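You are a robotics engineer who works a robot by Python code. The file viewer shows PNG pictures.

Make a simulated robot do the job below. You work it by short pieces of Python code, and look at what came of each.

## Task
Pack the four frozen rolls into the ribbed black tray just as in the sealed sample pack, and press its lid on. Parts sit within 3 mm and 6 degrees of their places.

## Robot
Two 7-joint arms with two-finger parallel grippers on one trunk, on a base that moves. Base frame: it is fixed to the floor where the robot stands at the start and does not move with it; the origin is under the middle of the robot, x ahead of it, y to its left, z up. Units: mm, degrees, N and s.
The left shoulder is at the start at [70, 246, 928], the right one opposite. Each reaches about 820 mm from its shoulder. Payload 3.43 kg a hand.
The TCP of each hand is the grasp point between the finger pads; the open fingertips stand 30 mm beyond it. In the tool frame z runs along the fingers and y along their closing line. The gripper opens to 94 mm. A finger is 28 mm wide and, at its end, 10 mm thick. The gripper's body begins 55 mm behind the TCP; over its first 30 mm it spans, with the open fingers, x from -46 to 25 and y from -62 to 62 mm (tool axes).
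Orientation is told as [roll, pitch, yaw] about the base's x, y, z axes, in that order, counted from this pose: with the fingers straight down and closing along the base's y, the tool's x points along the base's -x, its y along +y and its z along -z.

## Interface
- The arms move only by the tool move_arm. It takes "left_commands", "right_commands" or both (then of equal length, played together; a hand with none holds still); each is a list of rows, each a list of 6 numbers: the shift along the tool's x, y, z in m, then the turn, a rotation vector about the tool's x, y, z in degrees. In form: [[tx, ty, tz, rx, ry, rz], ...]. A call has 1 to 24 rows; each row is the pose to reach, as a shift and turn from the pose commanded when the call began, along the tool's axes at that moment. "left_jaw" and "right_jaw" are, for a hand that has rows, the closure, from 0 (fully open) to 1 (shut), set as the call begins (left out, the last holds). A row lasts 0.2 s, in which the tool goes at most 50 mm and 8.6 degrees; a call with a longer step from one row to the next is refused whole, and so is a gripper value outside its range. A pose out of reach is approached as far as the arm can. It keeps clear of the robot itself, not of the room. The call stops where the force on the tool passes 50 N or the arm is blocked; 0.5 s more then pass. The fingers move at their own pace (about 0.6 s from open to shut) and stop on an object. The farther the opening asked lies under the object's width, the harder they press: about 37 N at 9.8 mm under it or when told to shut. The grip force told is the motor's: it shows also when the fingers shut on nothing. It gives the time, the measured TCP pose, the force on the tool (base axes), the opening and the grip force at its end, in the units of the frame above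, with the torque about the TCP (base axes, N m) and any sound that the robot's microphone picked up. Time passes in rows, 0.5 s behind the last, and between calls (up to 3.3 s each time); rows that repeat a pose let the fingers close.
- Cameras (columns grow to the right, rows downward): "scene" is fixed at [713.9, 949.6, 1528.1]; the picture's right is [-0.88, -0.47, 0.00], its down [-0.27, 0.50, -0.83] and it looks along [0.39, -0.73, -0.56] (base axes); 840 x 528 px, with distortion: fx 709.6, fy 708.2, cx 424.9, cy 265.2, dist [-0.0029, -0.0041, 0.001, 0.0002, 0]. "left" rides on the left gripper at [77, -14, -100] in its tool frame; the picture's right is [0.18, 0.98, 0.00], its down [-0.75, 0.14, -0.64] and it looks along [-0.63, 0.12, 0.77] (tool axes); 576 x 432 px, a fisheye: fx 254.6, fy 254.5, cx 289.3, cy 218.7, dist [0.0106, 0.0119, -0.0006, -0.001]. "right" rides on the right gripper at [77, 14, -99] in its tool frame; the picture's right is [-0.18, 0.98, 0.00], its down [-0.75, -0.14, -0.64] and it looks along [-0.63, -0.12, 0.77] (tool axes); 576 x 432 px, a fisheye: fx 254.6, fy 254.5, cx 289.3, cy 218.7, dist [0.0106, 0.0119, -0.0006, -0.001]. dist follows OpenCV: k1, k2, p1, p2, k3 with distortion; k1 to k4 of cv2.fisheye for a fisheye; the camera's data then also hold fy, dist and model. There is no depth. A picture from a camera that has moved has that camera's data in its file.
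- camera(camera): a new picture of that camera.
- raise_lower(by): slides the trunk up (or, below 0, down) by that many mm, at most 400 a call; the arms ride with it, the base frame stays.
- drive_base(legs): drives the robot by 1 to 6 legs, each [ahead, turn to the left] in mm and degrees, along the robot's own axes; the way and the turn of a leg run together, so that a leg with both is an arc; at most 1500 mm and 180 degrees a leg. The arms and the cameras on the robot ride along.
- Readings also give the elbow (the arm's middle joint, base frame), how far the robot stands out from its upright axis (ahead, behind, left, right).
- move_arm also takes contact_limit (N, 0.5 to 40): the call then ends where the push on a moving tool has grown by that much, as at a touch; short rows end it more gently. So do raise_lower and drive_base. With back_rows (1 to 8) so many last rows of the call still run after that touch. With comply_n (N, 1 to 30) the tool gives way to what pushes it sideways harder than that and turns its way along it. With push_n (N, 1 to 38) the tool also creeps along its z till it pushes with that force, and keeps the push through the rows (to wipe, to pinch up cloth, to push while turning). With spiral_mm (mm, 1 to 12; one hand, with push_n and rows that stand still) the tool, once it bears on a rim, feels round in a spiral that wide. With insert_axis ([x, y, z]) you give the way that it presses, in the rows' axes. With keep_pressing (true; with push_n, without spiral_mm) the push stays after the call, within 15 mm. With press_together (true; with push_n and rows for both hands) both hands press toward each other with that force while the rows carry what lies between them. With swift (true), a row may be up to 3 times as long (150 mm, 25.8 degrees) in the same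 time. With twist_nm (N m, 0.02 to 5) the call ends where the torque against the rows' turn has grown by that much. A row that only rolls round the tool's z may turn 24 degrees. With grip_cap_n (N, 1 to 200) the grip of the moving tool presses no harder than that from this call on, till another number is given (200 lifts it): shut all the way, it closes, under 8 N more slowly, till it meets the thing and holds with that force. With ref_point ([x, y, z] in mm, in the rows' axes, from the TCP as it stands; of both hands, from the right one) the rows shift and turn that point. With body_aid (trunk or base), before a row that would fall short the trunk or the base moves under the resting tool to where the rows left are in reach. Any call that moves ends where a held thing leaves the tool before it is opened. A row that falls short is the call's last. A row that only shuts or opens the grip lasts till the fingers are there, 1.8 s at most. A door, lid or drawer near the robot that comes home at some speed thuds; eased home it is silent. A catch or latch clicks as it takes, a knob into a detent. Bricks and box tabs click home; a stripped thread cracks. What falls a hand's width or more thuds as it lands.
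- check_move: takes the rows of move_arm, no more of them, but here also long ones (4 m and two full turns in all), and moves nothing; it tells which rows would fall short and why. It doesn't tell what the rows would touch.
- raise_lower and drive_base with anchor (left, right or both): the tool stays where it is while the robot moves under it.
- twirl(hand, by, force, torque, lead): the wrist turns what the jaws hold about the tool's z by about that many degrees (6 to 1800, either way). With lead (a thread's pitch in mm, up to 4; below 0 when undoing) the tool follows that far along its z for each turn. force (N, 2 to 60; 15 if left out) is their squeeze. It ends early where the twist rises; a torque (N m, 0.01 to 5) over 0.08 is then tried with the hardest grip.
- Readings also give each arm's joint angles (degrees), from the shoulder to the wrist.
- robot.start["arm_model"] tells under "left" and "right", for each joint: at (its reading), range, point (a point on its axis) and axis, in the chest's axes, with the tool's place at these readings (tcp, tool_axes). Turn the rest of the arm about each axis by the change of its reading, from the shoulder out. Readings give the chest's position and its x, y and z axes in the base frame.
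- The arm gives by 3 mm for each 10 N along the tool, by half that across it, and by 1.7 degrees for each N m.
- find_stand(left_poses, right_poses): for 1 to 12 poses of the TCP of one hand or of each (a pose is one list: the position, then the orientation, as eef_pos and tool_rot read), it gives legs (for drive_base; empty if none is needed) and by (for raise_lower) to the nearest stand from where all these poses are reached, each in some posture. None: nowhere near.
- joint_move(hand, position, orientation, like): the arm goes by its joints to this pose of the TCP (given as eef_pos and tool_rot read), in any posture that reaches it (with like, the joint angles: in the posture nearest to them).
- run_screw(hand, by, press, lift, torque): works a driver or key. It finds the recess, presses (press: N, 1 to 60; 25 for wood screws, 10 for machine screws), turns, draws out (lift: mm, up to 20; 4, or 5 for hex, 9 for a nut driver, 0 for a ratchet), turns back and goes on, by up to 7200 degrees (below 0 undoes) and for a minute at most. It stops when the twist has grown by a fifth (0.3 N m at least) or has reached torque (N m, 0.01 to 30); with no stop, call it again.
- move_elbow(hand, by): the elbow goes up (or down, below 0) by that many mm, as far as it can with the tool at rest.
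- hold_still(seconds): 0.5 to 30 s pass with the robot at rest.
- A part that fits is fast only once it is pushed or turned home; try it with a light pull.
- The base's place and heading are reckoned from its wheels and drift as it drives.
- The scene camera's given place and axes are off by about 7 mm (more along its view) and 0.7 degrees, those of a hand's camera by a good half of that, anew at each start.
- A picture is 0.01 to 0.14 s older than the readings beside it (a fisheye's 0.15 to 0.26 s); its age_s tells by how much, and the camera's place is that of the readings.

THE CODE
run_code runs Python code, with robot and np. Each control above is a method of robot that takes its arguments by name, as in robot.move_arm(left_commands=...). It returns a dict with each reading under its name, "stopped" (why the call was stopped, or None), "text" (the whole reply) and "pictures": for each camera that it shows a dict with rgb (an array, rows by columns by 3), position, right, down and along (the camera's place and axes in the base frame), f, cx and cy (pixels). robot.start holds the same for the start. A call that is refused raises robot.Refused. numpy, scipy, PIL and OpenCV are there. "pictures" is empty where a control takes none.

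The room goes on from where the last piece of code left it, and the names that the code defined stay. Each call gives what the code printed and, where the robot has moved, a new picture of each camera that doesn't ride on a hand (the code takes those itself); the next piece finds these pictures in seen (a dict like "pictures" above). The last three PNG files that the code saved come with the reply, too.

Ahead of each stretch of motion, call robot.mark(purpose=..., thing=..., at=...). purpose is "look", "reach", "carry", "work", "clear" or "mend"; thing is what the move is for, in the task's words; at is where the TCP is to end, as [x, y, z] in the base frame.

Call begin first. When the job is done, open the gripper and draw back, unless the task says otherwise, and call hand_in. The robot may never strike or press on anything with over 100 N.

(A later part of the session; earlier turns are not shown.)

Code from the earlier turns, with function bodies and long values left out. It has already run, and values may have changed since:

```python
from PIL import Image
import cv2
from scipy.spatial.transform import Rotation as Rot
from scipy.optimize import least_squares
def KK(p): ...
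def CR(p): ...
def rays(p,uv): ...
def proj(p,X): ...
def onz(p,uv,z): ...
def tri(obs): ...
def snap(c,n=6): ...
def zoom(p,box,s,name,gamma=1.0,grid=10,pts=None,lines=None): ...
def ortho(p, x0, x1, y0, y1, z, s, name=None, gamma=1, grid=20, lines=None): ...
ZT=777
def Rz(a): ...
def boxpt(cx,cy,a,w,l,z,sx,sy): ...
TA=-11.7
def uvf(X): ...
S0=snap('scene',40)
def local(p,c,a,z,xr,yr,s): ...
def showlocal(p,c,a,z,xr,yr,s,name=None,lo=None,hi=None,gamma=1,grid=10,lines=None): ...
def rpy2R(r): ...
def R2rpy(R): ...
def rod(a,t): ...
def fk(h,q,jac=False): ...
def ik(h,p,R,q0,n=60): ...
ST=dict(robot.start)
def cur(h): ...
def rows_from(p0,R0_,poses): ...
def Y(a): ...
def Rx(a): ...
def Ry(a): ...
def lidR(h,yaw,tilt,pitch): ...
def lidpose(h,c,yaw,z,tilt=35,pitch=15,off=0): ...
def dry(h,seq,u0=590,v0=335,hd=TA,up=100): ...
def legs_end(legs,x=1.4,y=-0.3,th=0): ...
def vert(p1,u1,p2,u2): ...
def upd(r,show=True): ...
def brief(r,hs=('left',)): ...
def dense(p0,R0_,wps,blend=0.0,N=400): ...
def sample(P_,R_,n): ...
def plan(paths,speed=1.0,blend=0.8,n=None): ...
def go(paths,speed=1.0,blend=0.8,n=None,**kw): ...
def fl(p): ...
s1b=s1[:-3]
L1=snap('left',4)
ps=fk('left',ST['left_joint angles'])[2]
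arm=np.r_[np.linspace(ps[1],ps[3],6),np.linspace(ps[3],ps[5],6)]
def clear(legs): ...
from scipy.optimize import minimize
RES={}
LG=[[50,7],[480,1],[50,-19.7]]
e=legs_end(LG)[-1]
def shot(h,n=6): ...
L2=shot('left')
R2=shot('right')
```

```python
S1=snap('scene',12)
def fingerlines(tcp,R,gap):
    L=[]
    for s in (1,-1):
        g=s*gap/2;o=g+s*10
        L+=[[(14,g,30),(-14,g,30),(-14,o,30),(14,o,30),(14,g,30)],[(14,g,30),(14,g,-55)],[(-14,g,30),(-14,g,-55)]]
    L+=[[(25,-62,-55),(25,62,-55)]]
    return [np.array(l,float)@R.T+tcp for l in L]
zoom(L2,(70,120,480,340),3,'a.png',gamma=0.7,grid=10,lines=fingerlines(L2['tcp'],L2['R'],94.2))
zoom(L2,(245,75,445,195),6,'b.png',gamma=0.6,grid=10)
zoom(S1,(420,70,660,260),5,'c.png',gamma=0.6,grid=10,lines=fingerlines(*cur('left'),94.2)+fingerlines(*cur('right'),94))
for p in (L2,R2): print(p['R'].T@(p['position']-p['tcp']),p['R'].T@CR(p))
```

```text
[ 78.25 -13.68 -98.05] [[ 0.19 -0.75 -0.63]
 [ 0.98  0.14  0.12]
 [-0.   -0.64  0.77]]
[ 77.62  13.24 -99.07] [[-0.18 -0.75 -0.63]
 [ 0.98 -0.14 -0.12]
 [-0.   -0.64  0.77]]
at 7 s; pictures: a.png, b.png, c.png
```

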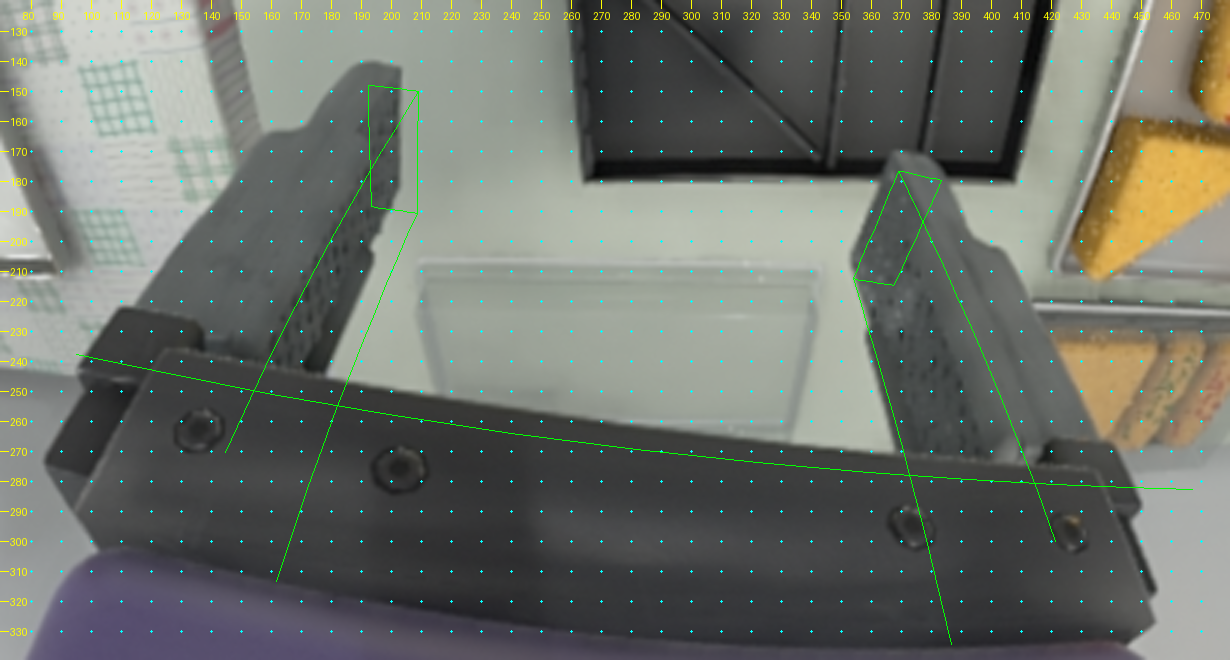

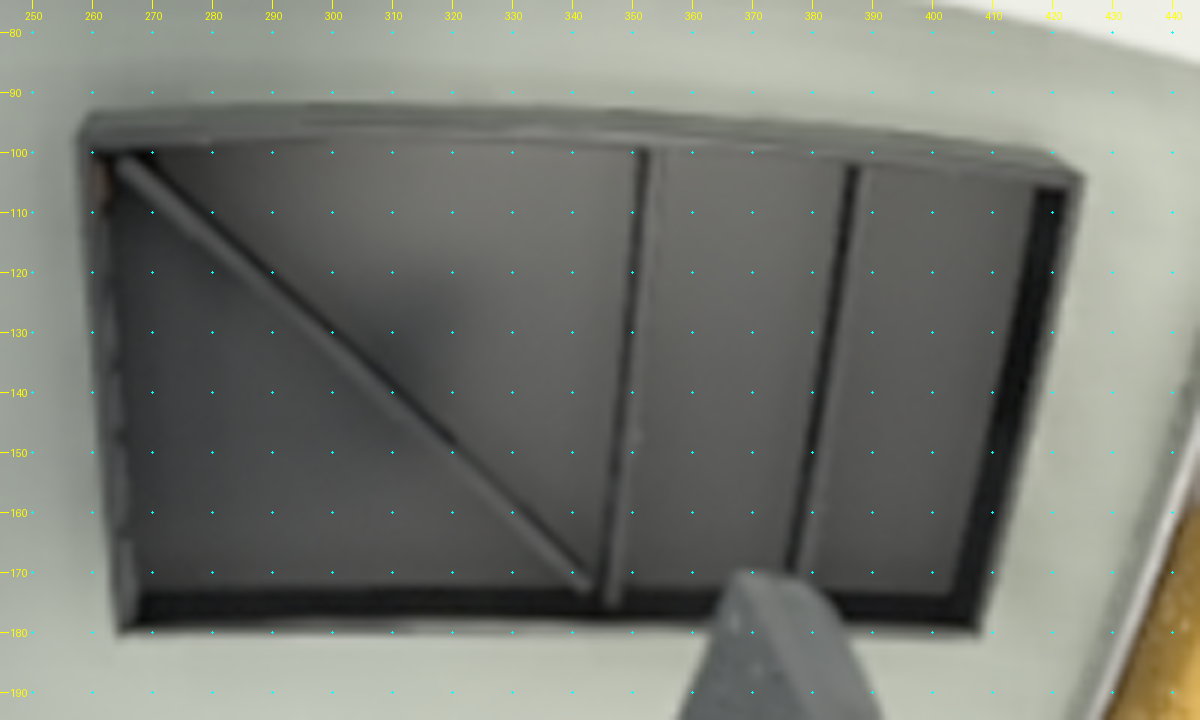

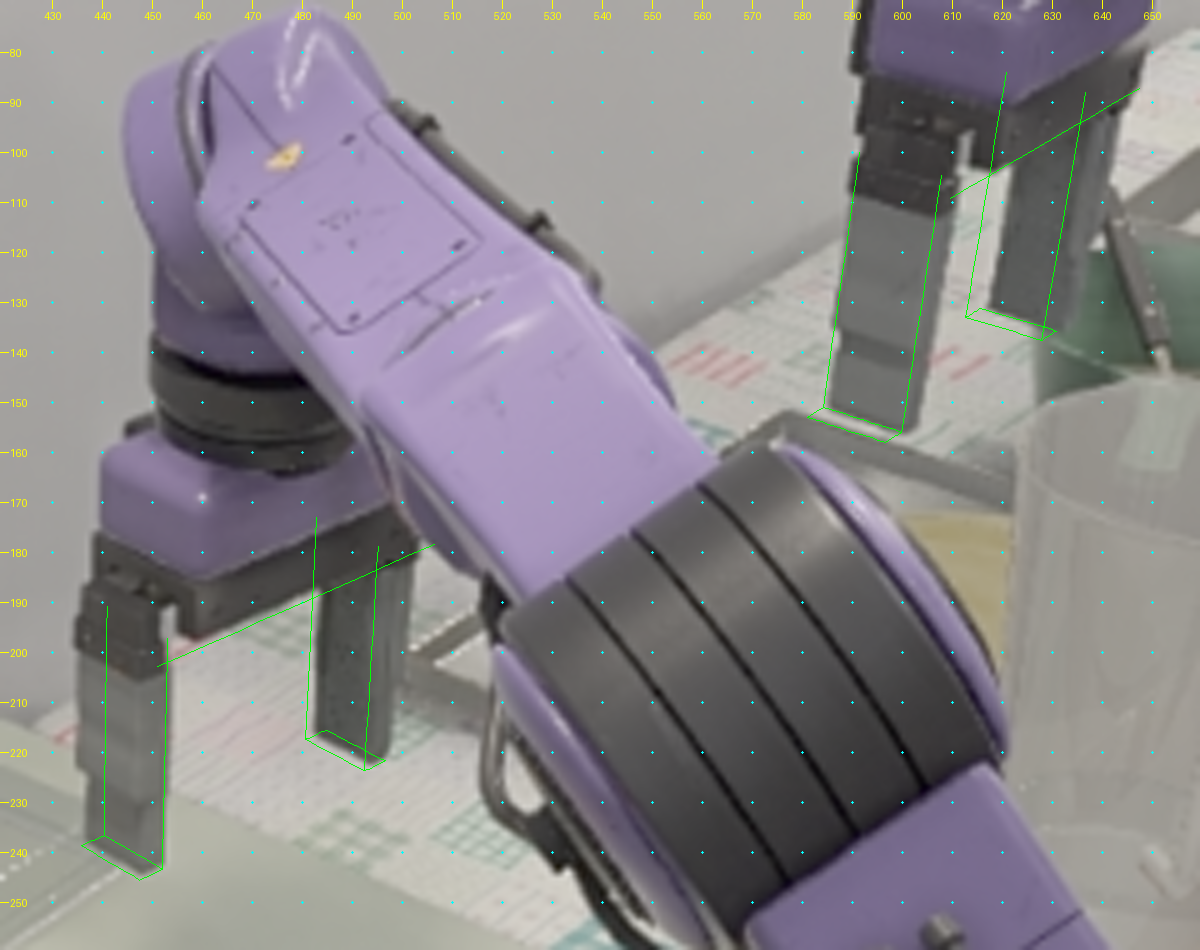

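```python
def mosaic(items,name,s=10,r=20,gamma=0.7,cols=3):
    ims=[]
    for p,(u,v) in items:
        u0,v0=int(round(u)),int(round(v)); H,W=p['rgb'].shape[:2]
        u0=min(max(u0,r),W-r);v0=min(max(v0,r),H-r)
        ims.append(zoom(p,(u0-r,v0-r,u0+r,v0+r),s,'/tmp/_z.bmp',gamma=gamma,grid=5,pts=[(u,v)]))
    w=2*r*s;M=Image.new('RGB',(w*cols,w*((len(ims)+cols-1)//cols)))
    for i,im in enumerate(ims): M.paste(im,(w*(i%cols),w*(i//cols)))
    M.save(name)
mosaic([(L2,(203.5,142)),(L2,(203,182)),(L1,(366.5,170)),(L2,(353.5,206)),(R2,(213,176.5)),(R2,(226,208)),(R2,(369.5,150)),(R2,(370,188)),(L2,(229.5,117.5))],'a.png')
mosaic([(L2,(159,69)),(L2,(451,86.5)),(R2,(335,139.5)),(R2,(487,125.5)),(S0,(531,267)),(S0,(426.5,350)),(R2,(392,148.5)),(R2,(474,137)),(R2,(469,180))],'b.png')
zoom(L2,(415,70,576,230),7,'c.png',gamma=0.8)
```

```text
at 7 s; pictures: a.png, b.png, c.png
```

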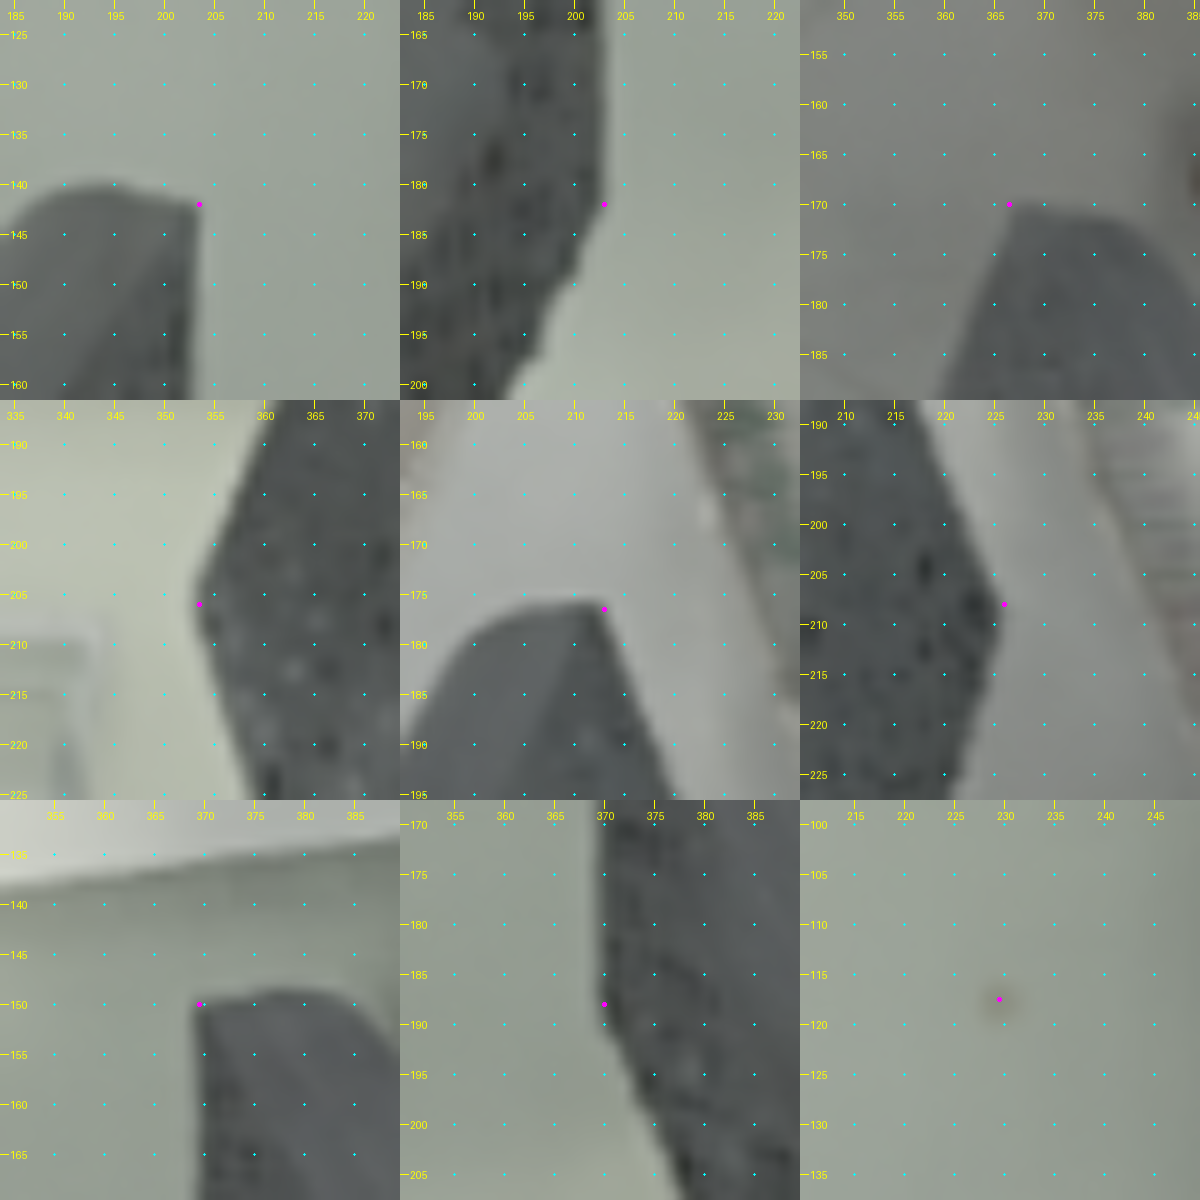

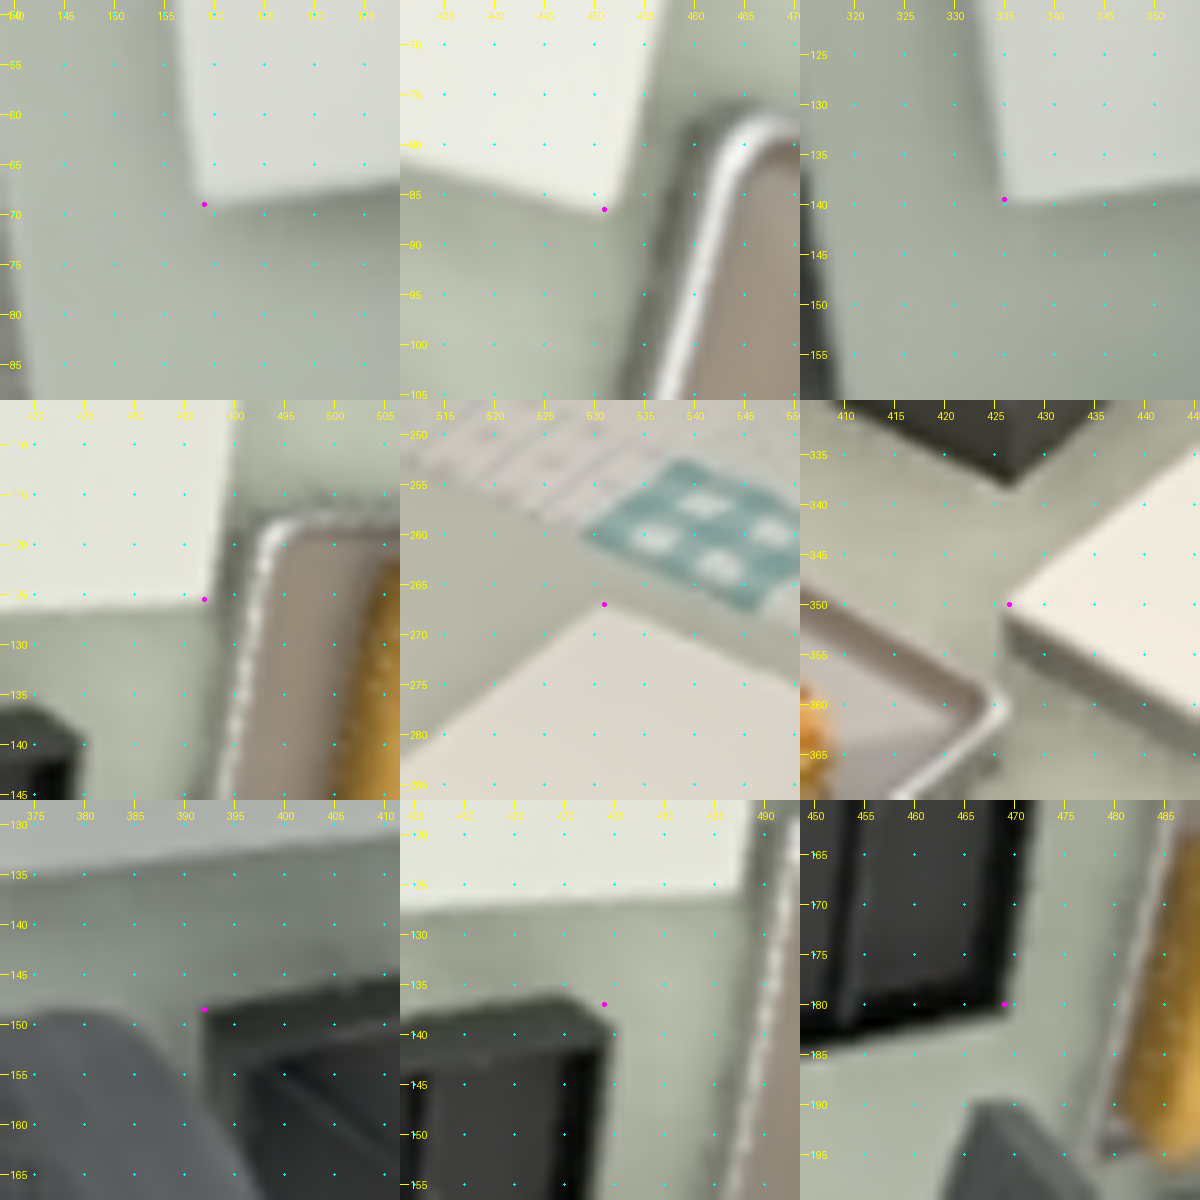

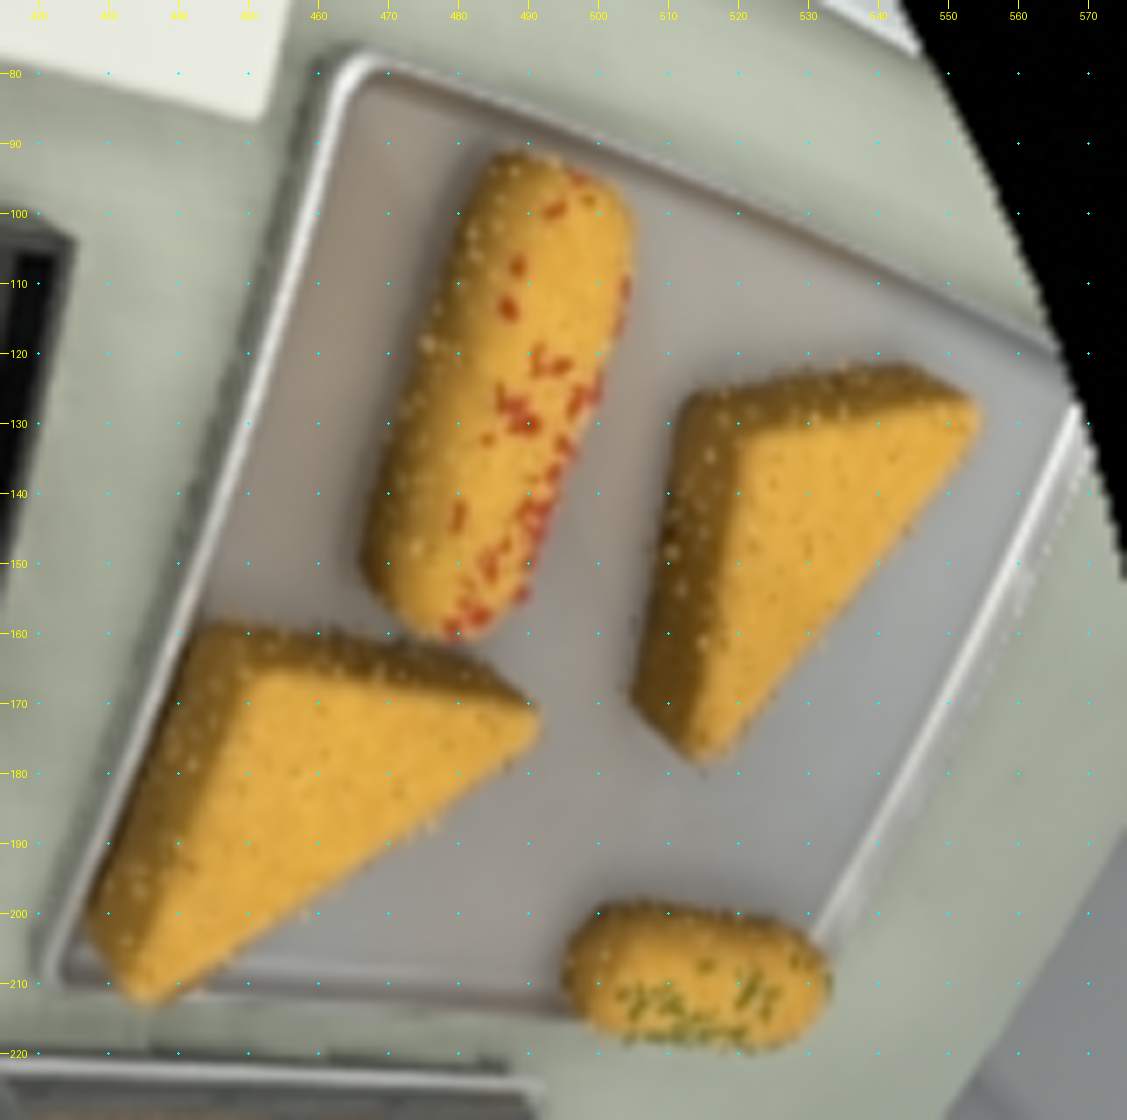

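```python
from scipy.spatial import ConvexHull
from scipy import ndimage as ndi
PAR={};PRI={}
def par(n,v,s=None):
    PAR[n]=np.array(v,float).ravel()
    if s is not None: PRI[n]=(PAR[n].copy(),np.array(s,float)*np.ones(len(PAR[n])))
SH={}
def addshot(n,p):
    SH[n]=p
    if 'h' in p: par('n'+n,np.zeros(6),[.35]*3+[.15]*3)
rv=lambda v:Rot.from_rotvec(v,degrees=True).as_matrix()
NOM={h:(p['R'].T@(p['position']-p['tcp']),p['R'].T@CR(p)) for h,p in (('left',L2),('right',R2))}
def toolpose(n):
    p=SH[n];e=PAR['n'+n];return p['tcp']+e[:3],rv(e[3:])@p['R']
_CR=CR
def CR(p): return p['M'] if 'M' in p else _CR(p)
def cam(n):
    p=dict(SH[n])
    if 'h' in p:
        t,R=toolpose(n);c=PAR['cam'+p['h']];o,M=NOM[p['h']]
        p['position']=t+R@(o+c[:3]);p['M']=R@rv(c[3:])@M
    else:
        c=PAR['camS'];p['position']=p['position']+c[:3];p['M']=rv(c[3:])@_CR(p)
    return p
par('camleft',np.zeros(6),[3]*3+[.4]*3);par('camright',np.zeros(6),[3]*3+[.4]*3);par('camS',np.zeros(6),[12]*3+[.8]*3)
par('zt',[777]);par('tray',[1169,74,-8.6,95.5,169,18]);par('board',[1060,-95,1115,200,8]);par('fing',[14,30],[.3,.4])
addshot('L2',L2);addshot('R2',R2);addshot('S0',S0)
def TR(sx,sy,top):
    def g():
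        cx,cy,a,w,l,h=PAR['tray'];return boxpt(cx,cy,a,w,l,PAR['zt'][0]+h*top,sx,sy)
    return g
def BD(i): return lambda:np.r_[PAR['board'][2*i:2*i+2],PAR['zt'][0]+PAR['board'][4]]
def FT(n,sx,sy):
    def g():
        t,R=toolpose(n);return t+R@[sx*PAR['fing'][0],sy*SH[n]['gap']/2,PAR['fing'][1]]
    return g
OBS=[]
def ob(n,g,uv,s=0.4): OBS.append((n,g,np.array(uv,float),s))
ob('L2',FT('L2',1,-1),(203.6,141.9));ob('L2',FT('L2',-1,-1),(203,182),.8);ob('L2',FT('L2',1,1),(366.5,169.7));ob('L2',FT('L2',-1,1),(352.7,205.5),.8)
ob('R2',FT('R2',1,-1),(213,175.5));ob('R2',FT('R2',-1,-1),(226,209),.8);ob('R2',FT('R2',1,1),(369,149.7));ob('R2',FT('R2',-1,1),(369.8,189),.8)
ob('S0',FT('L2',1,-1),(494.5,222),1);ob('S0',FT('L2',-1,-1),(482.3,216),1);ob('S0',FT('L2',1,1),(452.3,242.5),1);ob('S0',FT('R2',-1,-1),(617.5,131.7),1);ob('S0',FT('R2',1,1),(603,154.8),1)
ob('L2',BD(0),(158.3,69.3));ob('L2',BD(1),(452,87.3));ob('R2',BD(0),(335,140));ob('R2',BD(1),(487.7,125.7));ob('S0',BD(0),(531,266.5));ob('S0',BD(1),(425.7,350.3))
for s,t,uv in [((1,1),1,(381,308.5)),((-1,1),1,(426.5,329.5)),((-1,-1),1,(483.8,281.8)),((1,-1),1,(440,263)),((1,1),0,(381.3,316.3)),((-1,1),0,(426.5,338.6)),((-1,-1),0,(483,289.3))]: ob('S0',TR(*s,t),uv)
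for s,t,uv in [((1,1),1,(407.8,180.7)),((-1,1),1,(425.7,103.7)),((-1,-1),1,(257.3,97)),((1,-1),1,(264,180.8)),((-1,-1),0,(259.6,93.5)),((-1,1),0,(418.5,99.7))]: ob('L2',TR(*s,t),uv,.4 if t else .7)
for s,t,uv in [((1,1),1,(469.6,181.3)),((-1,1),1,(475.2,139.3)),((-1,-1),0,(391.7,148.7)),((-1,1),0,(470.3,136))]: ob('R2',TR(*s,t),uv)
# food
par('zb',[1.5],[1]);par('tsh',[64,5,21,3],[10,3,5,1.5]);par('rsh',[80,14,9,14],[10,3,4,3])
par('A',[1180,337,-126]);par('B',[1235,222,-144]);par('red',[1152,266,-9]);par('green',[1290,375,80])
def tri_local():
    a,r,h,e=PAR['tsh'];hh=a/np.sqrt(2);out=[]
    # origin: centroid of the corner centres, +x to the right angle
    for c,(a0,a1) in (((2*hh/3,0),(-45,45)),((-hh/3,hh),(45,180)),((-hh/3,-hh),(180,315))):
        t=np.radians(np.linspace(a0,a1,7))
        for rr,z in ((r-e,0),(r-.293*e,.293*e),(r,e),(r,h-e),(r-.293*e,h-.293*e),(r-e,h)):
            out.append(np.c_[c[0]+rr*np.cos(t),c[1]+rr*np.sin(t),np.full(7,z)])
    return np.concatenate(out)
def roll_local():
    L,r,e,rz=PAR['rsh'];t=np.radians(np.arange(0,360,15));out=[]
    for s in (1,-1):
        for b in np.radians([0,22.5,45,67.5,90]):
            k=(r-e+e*np.cos(b))/r
            out.append(np.c_[np.full(24,s*(L/2-e+e*np.sin(b))),k*r*np.cos(t),rz+k*rz*np.sin(t)])
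    return np.concatenate(out)
def food(k):
    def g():
        q=PAR[k];return (tri_local() if k[0] in 'AB' else roll_local())@Rz(q[2]).T+[q[0],q[1],PAR['zt'][0]+PAR['zb'][0]]
    return g
def sdist(p,X,dc):
    c=(X-p['position'])@CR(p);z=c.mean(0);z/=np.linalg.norm(z);x=np.cross([0,1,0],z);x/=np.linalg.norm(x);B=np.array([x,np.cross(z,x),z]).T
    a=c@B;a=a[:,:2]/a[:,2:];b=dc@B;b=b[:,:2]/b[:,2:]
    E=ConvexHull(a).equations
    return (b@E[:,:2].T+E[:,2]).max(1)*p['f']
def orange(p):
    a=p['rgb'].astype(np.float32);return (np.maximum(a[...,0],a[...,1])-a[...,2])/(a.max(2)+12)
def contour(p,th=0.40):
    o=cv2.resize(orange(p),None,fx=4,fy=4,interpolation=cv2.INTER_LINEAR)
    m=ndi.binary_fill_holes(o>th).astype(np.uint8)
    cs=[c[:,0][::6] for c in cv2.findContours(m,cv2.RETR_EXTERNAL,cv2.CHAIN_APPROX_NONE)[0] if len(c)>120]
    return (np.concatenate(cs)+.5)/4-.5
SIL={}
def sil(n,k,g=None,tol=3,s=1.2,keep=None):
    p=cam(n);g=g or food(k)
    if 'cont' not in SH[n]: SH[n]['cont']=contour(p)
    uv=SH[n]['cont'];pr=proj(p,g());uv=uv[((uv>pr.min(0)-tol-2)&(uv<pr.max(0)+tol+2)).all(1)]
    if keep is not None: uv=uv[keep(uv)]
    dc=rays(p,uv)@CR(p);m=abs(sdist(p,g(),dc))<tol
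    SIL[n,k]=(g,dc[m],s*max(1,np.sqrt(m.sum()/80)),uv[m])
EXTRA=[]
def solve(free=None,obs=None,sils=None,verbose=True):
    free=free or list(PAR);obs=OBS if obs is None else obs;sils=list(SIL) if sils is None else sils
    ix=np.cumsum([0]+[len(PAR[k]) for k in free]);x0=np.concatenate([PAR[k] for k in free])
    ns=set([o[0] for o in obs]+[s[0] for s in sils])
    def f(x):
        for i,k in enumerate(free): PAR[k]=(x0+x-1)[ix[i]:ix[i+1]]
        C={n:cam(n) for n in ns}
        r=[(proj(C[n],g())[0]-uv)/s for n,g,uv,s in obs]
        r+=[sdist(C[n],SIL[n,k][0](),SIL[n,k][1])/SIL[n,k][2] for n,k in sils]
        r+=[(PAR[k]-PRI[k][0])/PRI[k][1] for k in free if k in PRI]+[np.atleast_1d(e()) for e in EXTRA]
        return np.concatenate(r)
    r=least_squares(f,np.ones(len(x0)),loss='soft_l1',f_scale=1.5,diff_step=1e-3,max_nfev=15,x_scale='jac');f(r.x)
    sd=np.sqrt(np.diag(np.linalg.pinv(r.jac.T@r.jac)))
    if verbose:
        for i,k in enumerate(free):
            if k[0]!='n': print(k,PAR[k],'+-',sd[ix[i]:ix[i+1]])
        if obs: print('pt rms',np.sqrt(np.mean(r.fun[:2*len(obs)]**2)),'bad',[(obs[i][0],obs[i][2],r.fun[2*i:2*i+2]*obs[i][3]) for i in range(len(obs)) if abs(r.fun[2*i:2*i+2]).max()>2.5])
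        print({k:(len(SIL[k][1]),round(float(np.sqrt(np.mean(sdist(cam(k[0]),SIL[k][0](),SIL[k][1])**2))),2)) for k in sils})
solve([k for k in PAR if k not in ('A','B','red','green','tsh','rsh','zb')])
```

```text
camleft [-4.39  3.33  0.47  0.09 -0.29 -0.22] +- [0.82 0.78 0.68 0.25 0.33 0.18]
camright [ 0.9  -0.28 -2.52  0.12  0.32 -0.04] +- [0.65 0.59 0.67 0.18 0.23 0.16]
camS [  8.67 -10.34  -5.45   0.04   0.47   0.17] +- [6.06 5.07 5.84 0.24 0.25 0.24]
zt [778.61] +- [1.48]
tray [1167.18   78.15   -8.1    93.82  168.04   16.88] +- [1.08 0.84 0.2  0.62 0.87 0.61]
board [1055.86  -90.11 1115.61  203.55   10.08] +- [0.9  0.93 1.09 1.33 0.77]
fing [13.5  30.02] +- [0.17 0.39]
pt rms 0.5377662268523818 bad []
{}
at 7 s; pictures: none, as the robot has not moved
```

```python
FOOD=['A','B','red','green']
for k,uv in zip(FOOD,[(340,385),(354,330),(384,358),(265,371)]): PAR[k][:2]=onz(cam('S0'),[uv],PAR['zt'][0]+14)[0,:2]
for tol in (6,3,1.8):
    for k in FOOD:
        for n in ('S0','L2','R2'): sil(n,k,tol=tol)
    solve(FOOD+(['tsh','rsh','zb'] if tol<5 else []),obs=[],verbose=tol<2)
def hull3(p,X):
    uv=proj(p,X);v=ConvexHull(uv).vertices;return X[np.r_[v,v[0]]]
def showsil(n,box,s,name,gamma=.8,extra=[]):
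    p=cam(n);ks=[k for k in SIL if k[0]==n]
    zoom(p,box,s,name,gamma=gamma,grid=20,lines=[hull3(p,SIL[k][0]()) for k in ks]+extra,pts=np.concatenate([SIL[k][3][::3] for k in ks]))
showsil('L2',(415,70,576,230),6,'a.png');showsil('S0',(225,295,425,425),6,'b.png')
```

```text
A [1182.9   338.5  -127.37] +- [0.27 0.29 0.47]
B [1232.76  225.33 -145.24] +- [0.27 0.27 0.45]
red [1159.65  254.44  -10.92] +- [0.34 0.22 0.55]
green [1298.2   365.82   77.85] +- [0.29 0.38 0.67]
tsh [60.01  5.64 28.38  6.7 ] +- [0.88 0.48 0.66 0.81]
rsh [85.29 16.37 12.89 14.63] +- [1.29 0.32 1.28 0.36]
zb [2.05] +- [0.37]
{('S0', 'A'): (94, 0.35), ('L2', 'A'): (99, 0.53), ('R2', 'A'): (63, 0.38), ('S0', 'B'): (76, 0.4), ('L2', 'B'): (107, 0.42), ('R2', 'B'): (59, 0.36), ('S0', 'red'): (68, 0.5), ('L2', 'red'): (104, 0.51), ('R2', 'red'): (60, 0.39), ('S0', 'green'): (81, 0.32), ('L2', 'green'): (61, 0.59), ('R2', 'green'): (41, 0.44)}
at 7 s; pictures: a.png, b.png
```

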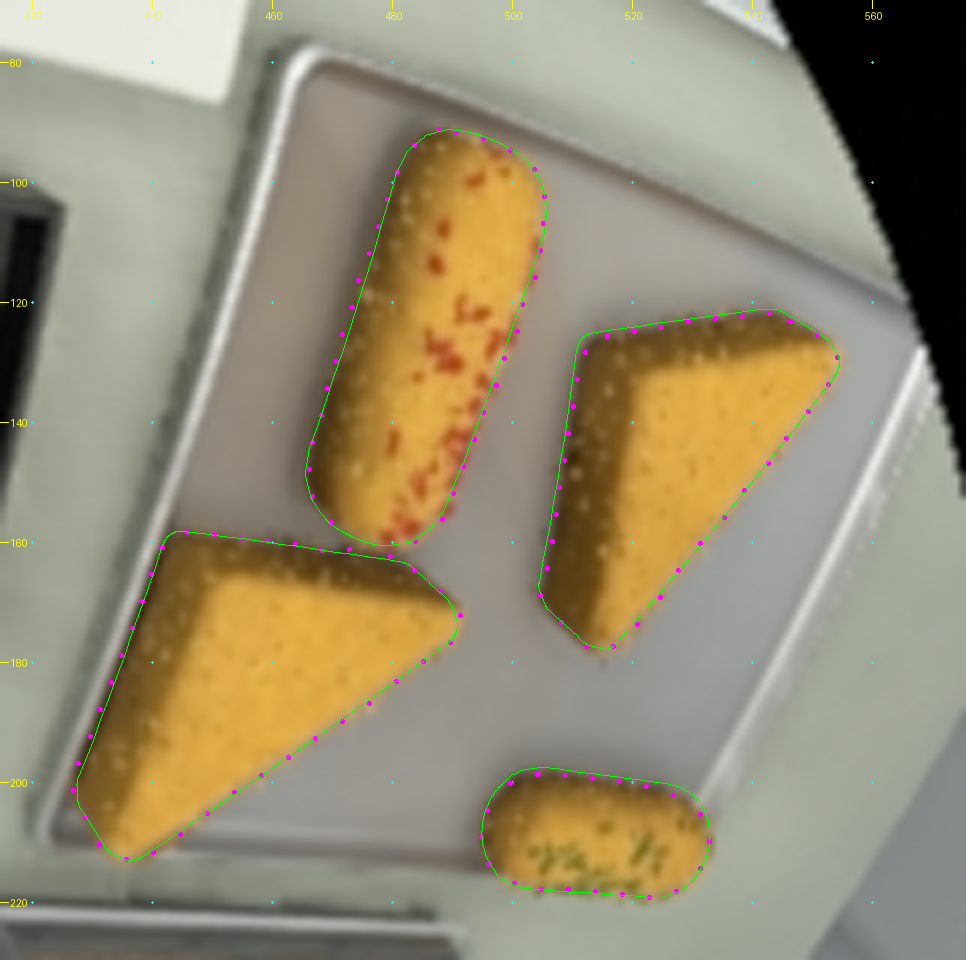

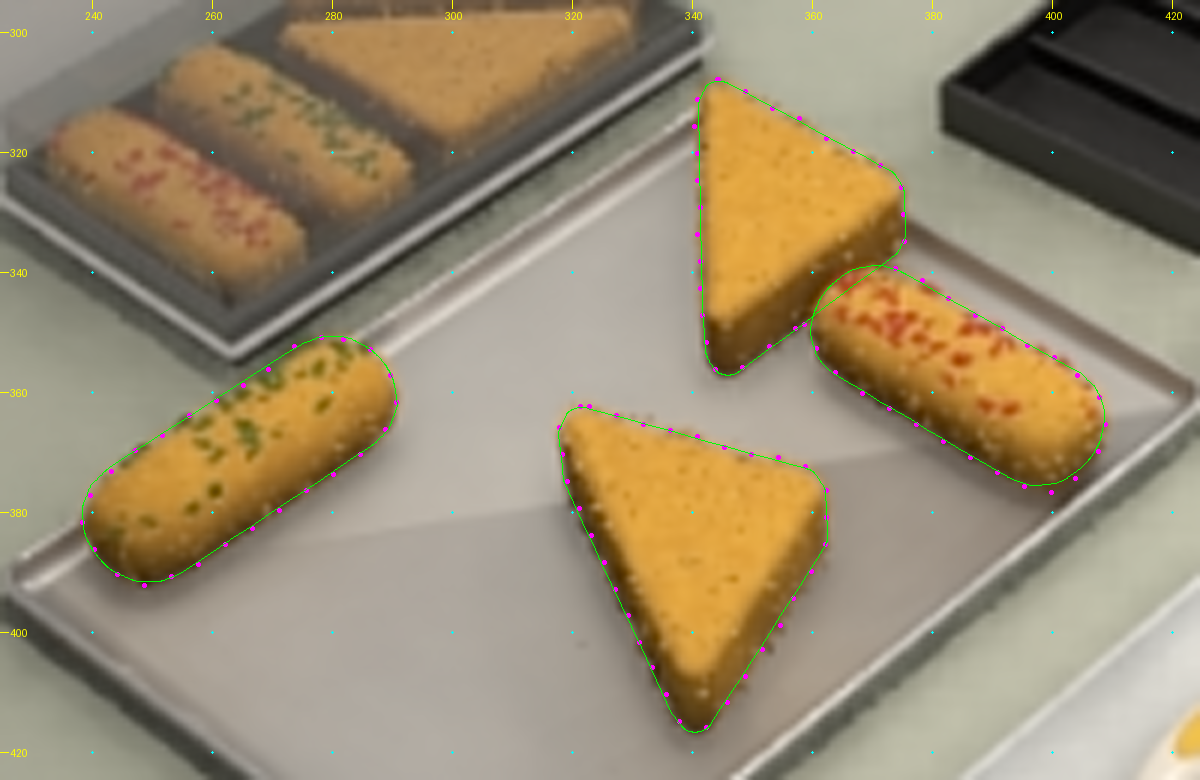

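```python
def jaw(g): return float(np.clip(1-g/94.2,0,1))
def tri_grasp(k):
    q=PAR[k];return (np.array([q[0],q[1],0])+Rz(q[2])@[PAR['tsh'][0]/np.sqrt(2)/6,0,0])
g=tri_grasp('A')+[0,0,PAR['zt'][0]+30+65]
robot.mark(purpose='reach',thing='triangular frozen roll',at=fl(g))
r=go({'left':[(g,Y(PAR['A'][2]+90))]},speed=0.8,left_jaw=jaw(70))
addshot('L3',shot('left'))
for k in FOOD: sil('L3',k,tol=5)
showsil('L3',(0,0,576,330),2,'a.png')
```

```text
left [1176.1, 333.4, 872.6] [0.1, -0.2, -37.5] F [1.0, 0.4, -0.2] gap 70.3 0.0 q [145.3, 52.0, 34.0, 85.9, -26.6, -103.5, 23.8] elb [869.9, 474.9, 1073.0]
t 9.6 stopped None chest [579.1, 61.5, 928.4] ["left joints allow a turn about the tool's z of: [220.0, -210.0]"]
at 10 s; pictures: scene, a.png
```

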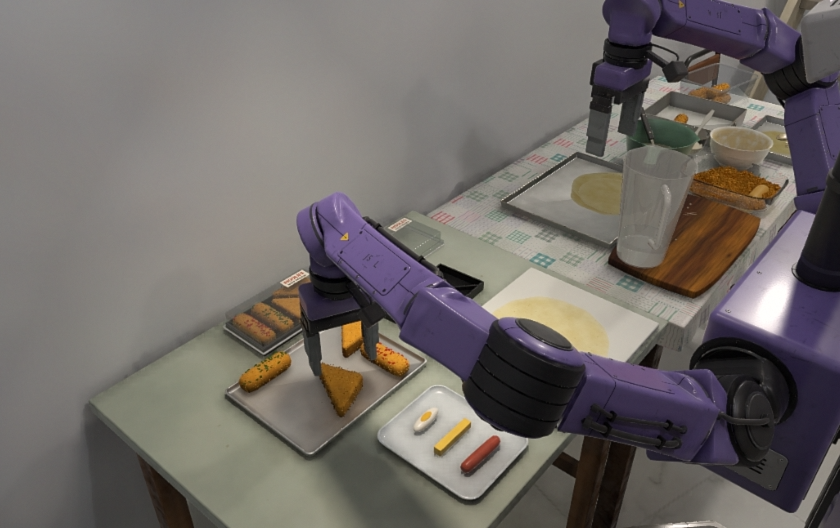

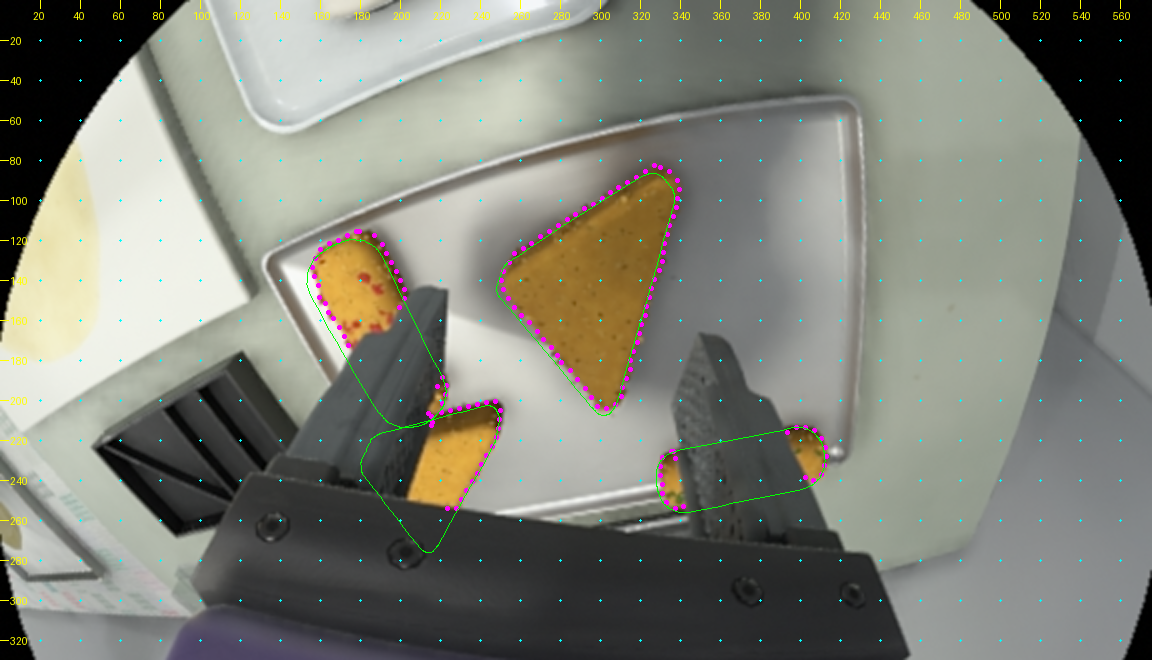

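```python
def predmos(n,gs,name,**kw):
    p=cam(n);uv=[proj(p,g())[0] for g in gs];print(np.array(uv).round(1).tolist());mosaic([(p,u) for u in uv],name,**kw)
gs=[FT('L3',1,-1),FT('L3',1,1),FT('L3',-1,1),BD(0),BD(1),TR(-1,1,0),TR(-1,1,1),TR(-1,-1,1),TR(1,-1,1)]
predmos('L3',gs,'a.png')
```

```text
[[224.4, 144.5], [347.7, 165.5], [334.4, 202.5], [10.6, 219.9], [123.3, 153.8], [119.4, 178.7], [111.1, 188.1], [44.5, 227.0], [87.7, 271.6]]
at 10 s; pictures: a.png
```

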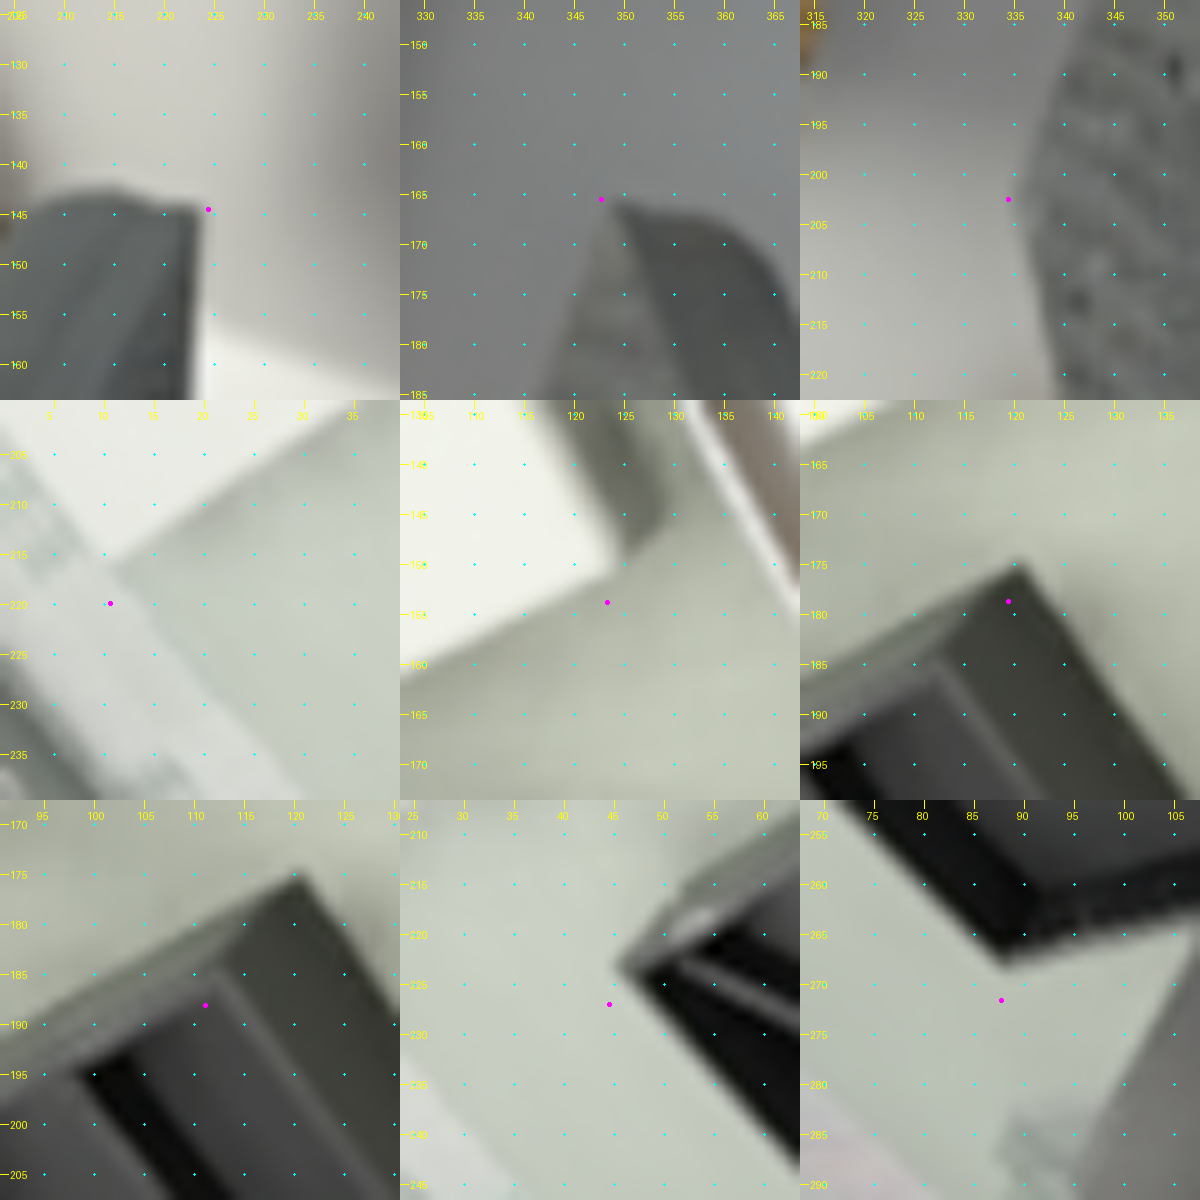

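```python
for g_,uv in zip(gs,[(223.7,144),(348.5,165.3),(335.3,202),(10.3,216.5),(124.5,150.6),(120.8,174.3),(112.3,184),(44.7,223.2),(88,268.3)]): ob('L3',g_,uv,.5)
for n in ('L2','R2'): PRI['n'+n]=(np.zeros(6),np.array([.8]*3+[.25]*3))
PRI['nL3']=(np.zeros(6),np.array([.5]*3+[.2]*3))
_sd=sdist
def sdist(p,X,dc): return _sd(p,X,dc)-0.6
import time;t0=time.time()
solve(verbose=False)
for k in FOOD:
    for n in ('S0','L2','R2','L3'): sil(n,k,tol=1.8)
solve();print(time.time()-t0,{k:PAR[k] for k in PAR if k[0]=='n'})
T=PAR['tray'];ZT=PAR['zt'][0]
showlocal(cam('L2'),T[:2],T[2],ZT+10,(-56,56),(-94,94),6.5,'a.png',lo=0,hi=120,grid=10)
showlocal(cam('S0'),T[:2],T[2],ZT+10,(-60,60),(-100,100),6,'b.png',lo=0,hi=70,grid=10)
zoom(L2,(405,210,505,285),11,'c.png',gamma=0.8)
```

```text
camleft [-4.71  3.71  0.82  0.27 -0.33 -0.26] +- [0.56 0.53 0.61 0.17 0.22 0.15]
camright [ 0.71 -0.61 -2.7   0.02  0.4  -0.08] +- [0.73 0.66 0.69 0.21 0.28 0.17]
camS [ 9.77 -7.14 -3.58  0.06  0.61  0.12] +- [4.26 2.51 3.78 0.16 0.19 0.18]
zt [777.23] +- [0.97]
tray [1166.99   79.28   -8.     94.17  168.68   16.73] +- [0.76 0.68 0.16 0.42 0.5  0.51]
board [1055.44  -89.85 1115.17  204.62   10.48] +- [0.95 0.98 0.67 0.68 0.57]
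fing [13.4  30.03] +- [0.15 0.4 ]
zb [3.37] +- [0.56]
tsh [59.97  5.25 25.96  6.24] +- [0.58 0.28 0.64 0.65]
rsh [82.92 15.37 10.93 13.28] +- [0.62 0.21 0.68 0.31]
A [1182.32  340.06 -127.1 ] +- [0.71 0.56 0.28]
B [1232.37  226.64 -145.18] +- [0.8  0.6  0.38]
red [1159.13  255.95  -11.55] +- [0.66 0.56 0.42]
green [1298.07  367.42   77.85] +- [1.   0.69 0.51]
pt rms 0.6221760001102106 bad [('S0', array([426.5, 329.5]), array([0.15, 1.15]))]
{('S0', 'A'): (94, 0.31), ('L2', 'A'): (99, 0.44), ('R2', 'A'): (63, 0.54), ('S0', 'B'): (76, 0.4), ('L2', 'B'): (107, 0.43), ('R2', 'B'): (60, 0.52), ('S0', 'red'): (68, 0.48), ('L2', 'red'): (105, 0.73), ('R2', 'red'): (61, 0.41), ('S0', 'green'): (81, 0.3), ('L2', 'green'): (61, 0.55), ('R2', 'green'): (41, 0.61), ('L3', 'A'): (192, 0.55), ('L3', 'B'): (58, 0.44), ('L3', 'red'): (90, 0.68), ('L3', 'green'): (58, 0.58)}
11.138531684875488 {'nL2': array([-0.62,  1.39, -0.02, -0.01,  0.03,  0.08]), 'nR2': array([-0.29, -0.37, -0.13, -0.  ,  0.14,  0.04]), 'nL3': array([ 0.35, -0.09,  0.06, -0.2 ,  0.05,  0.35])}
at 10 s; pictures: a.png, b.png, c.png
```

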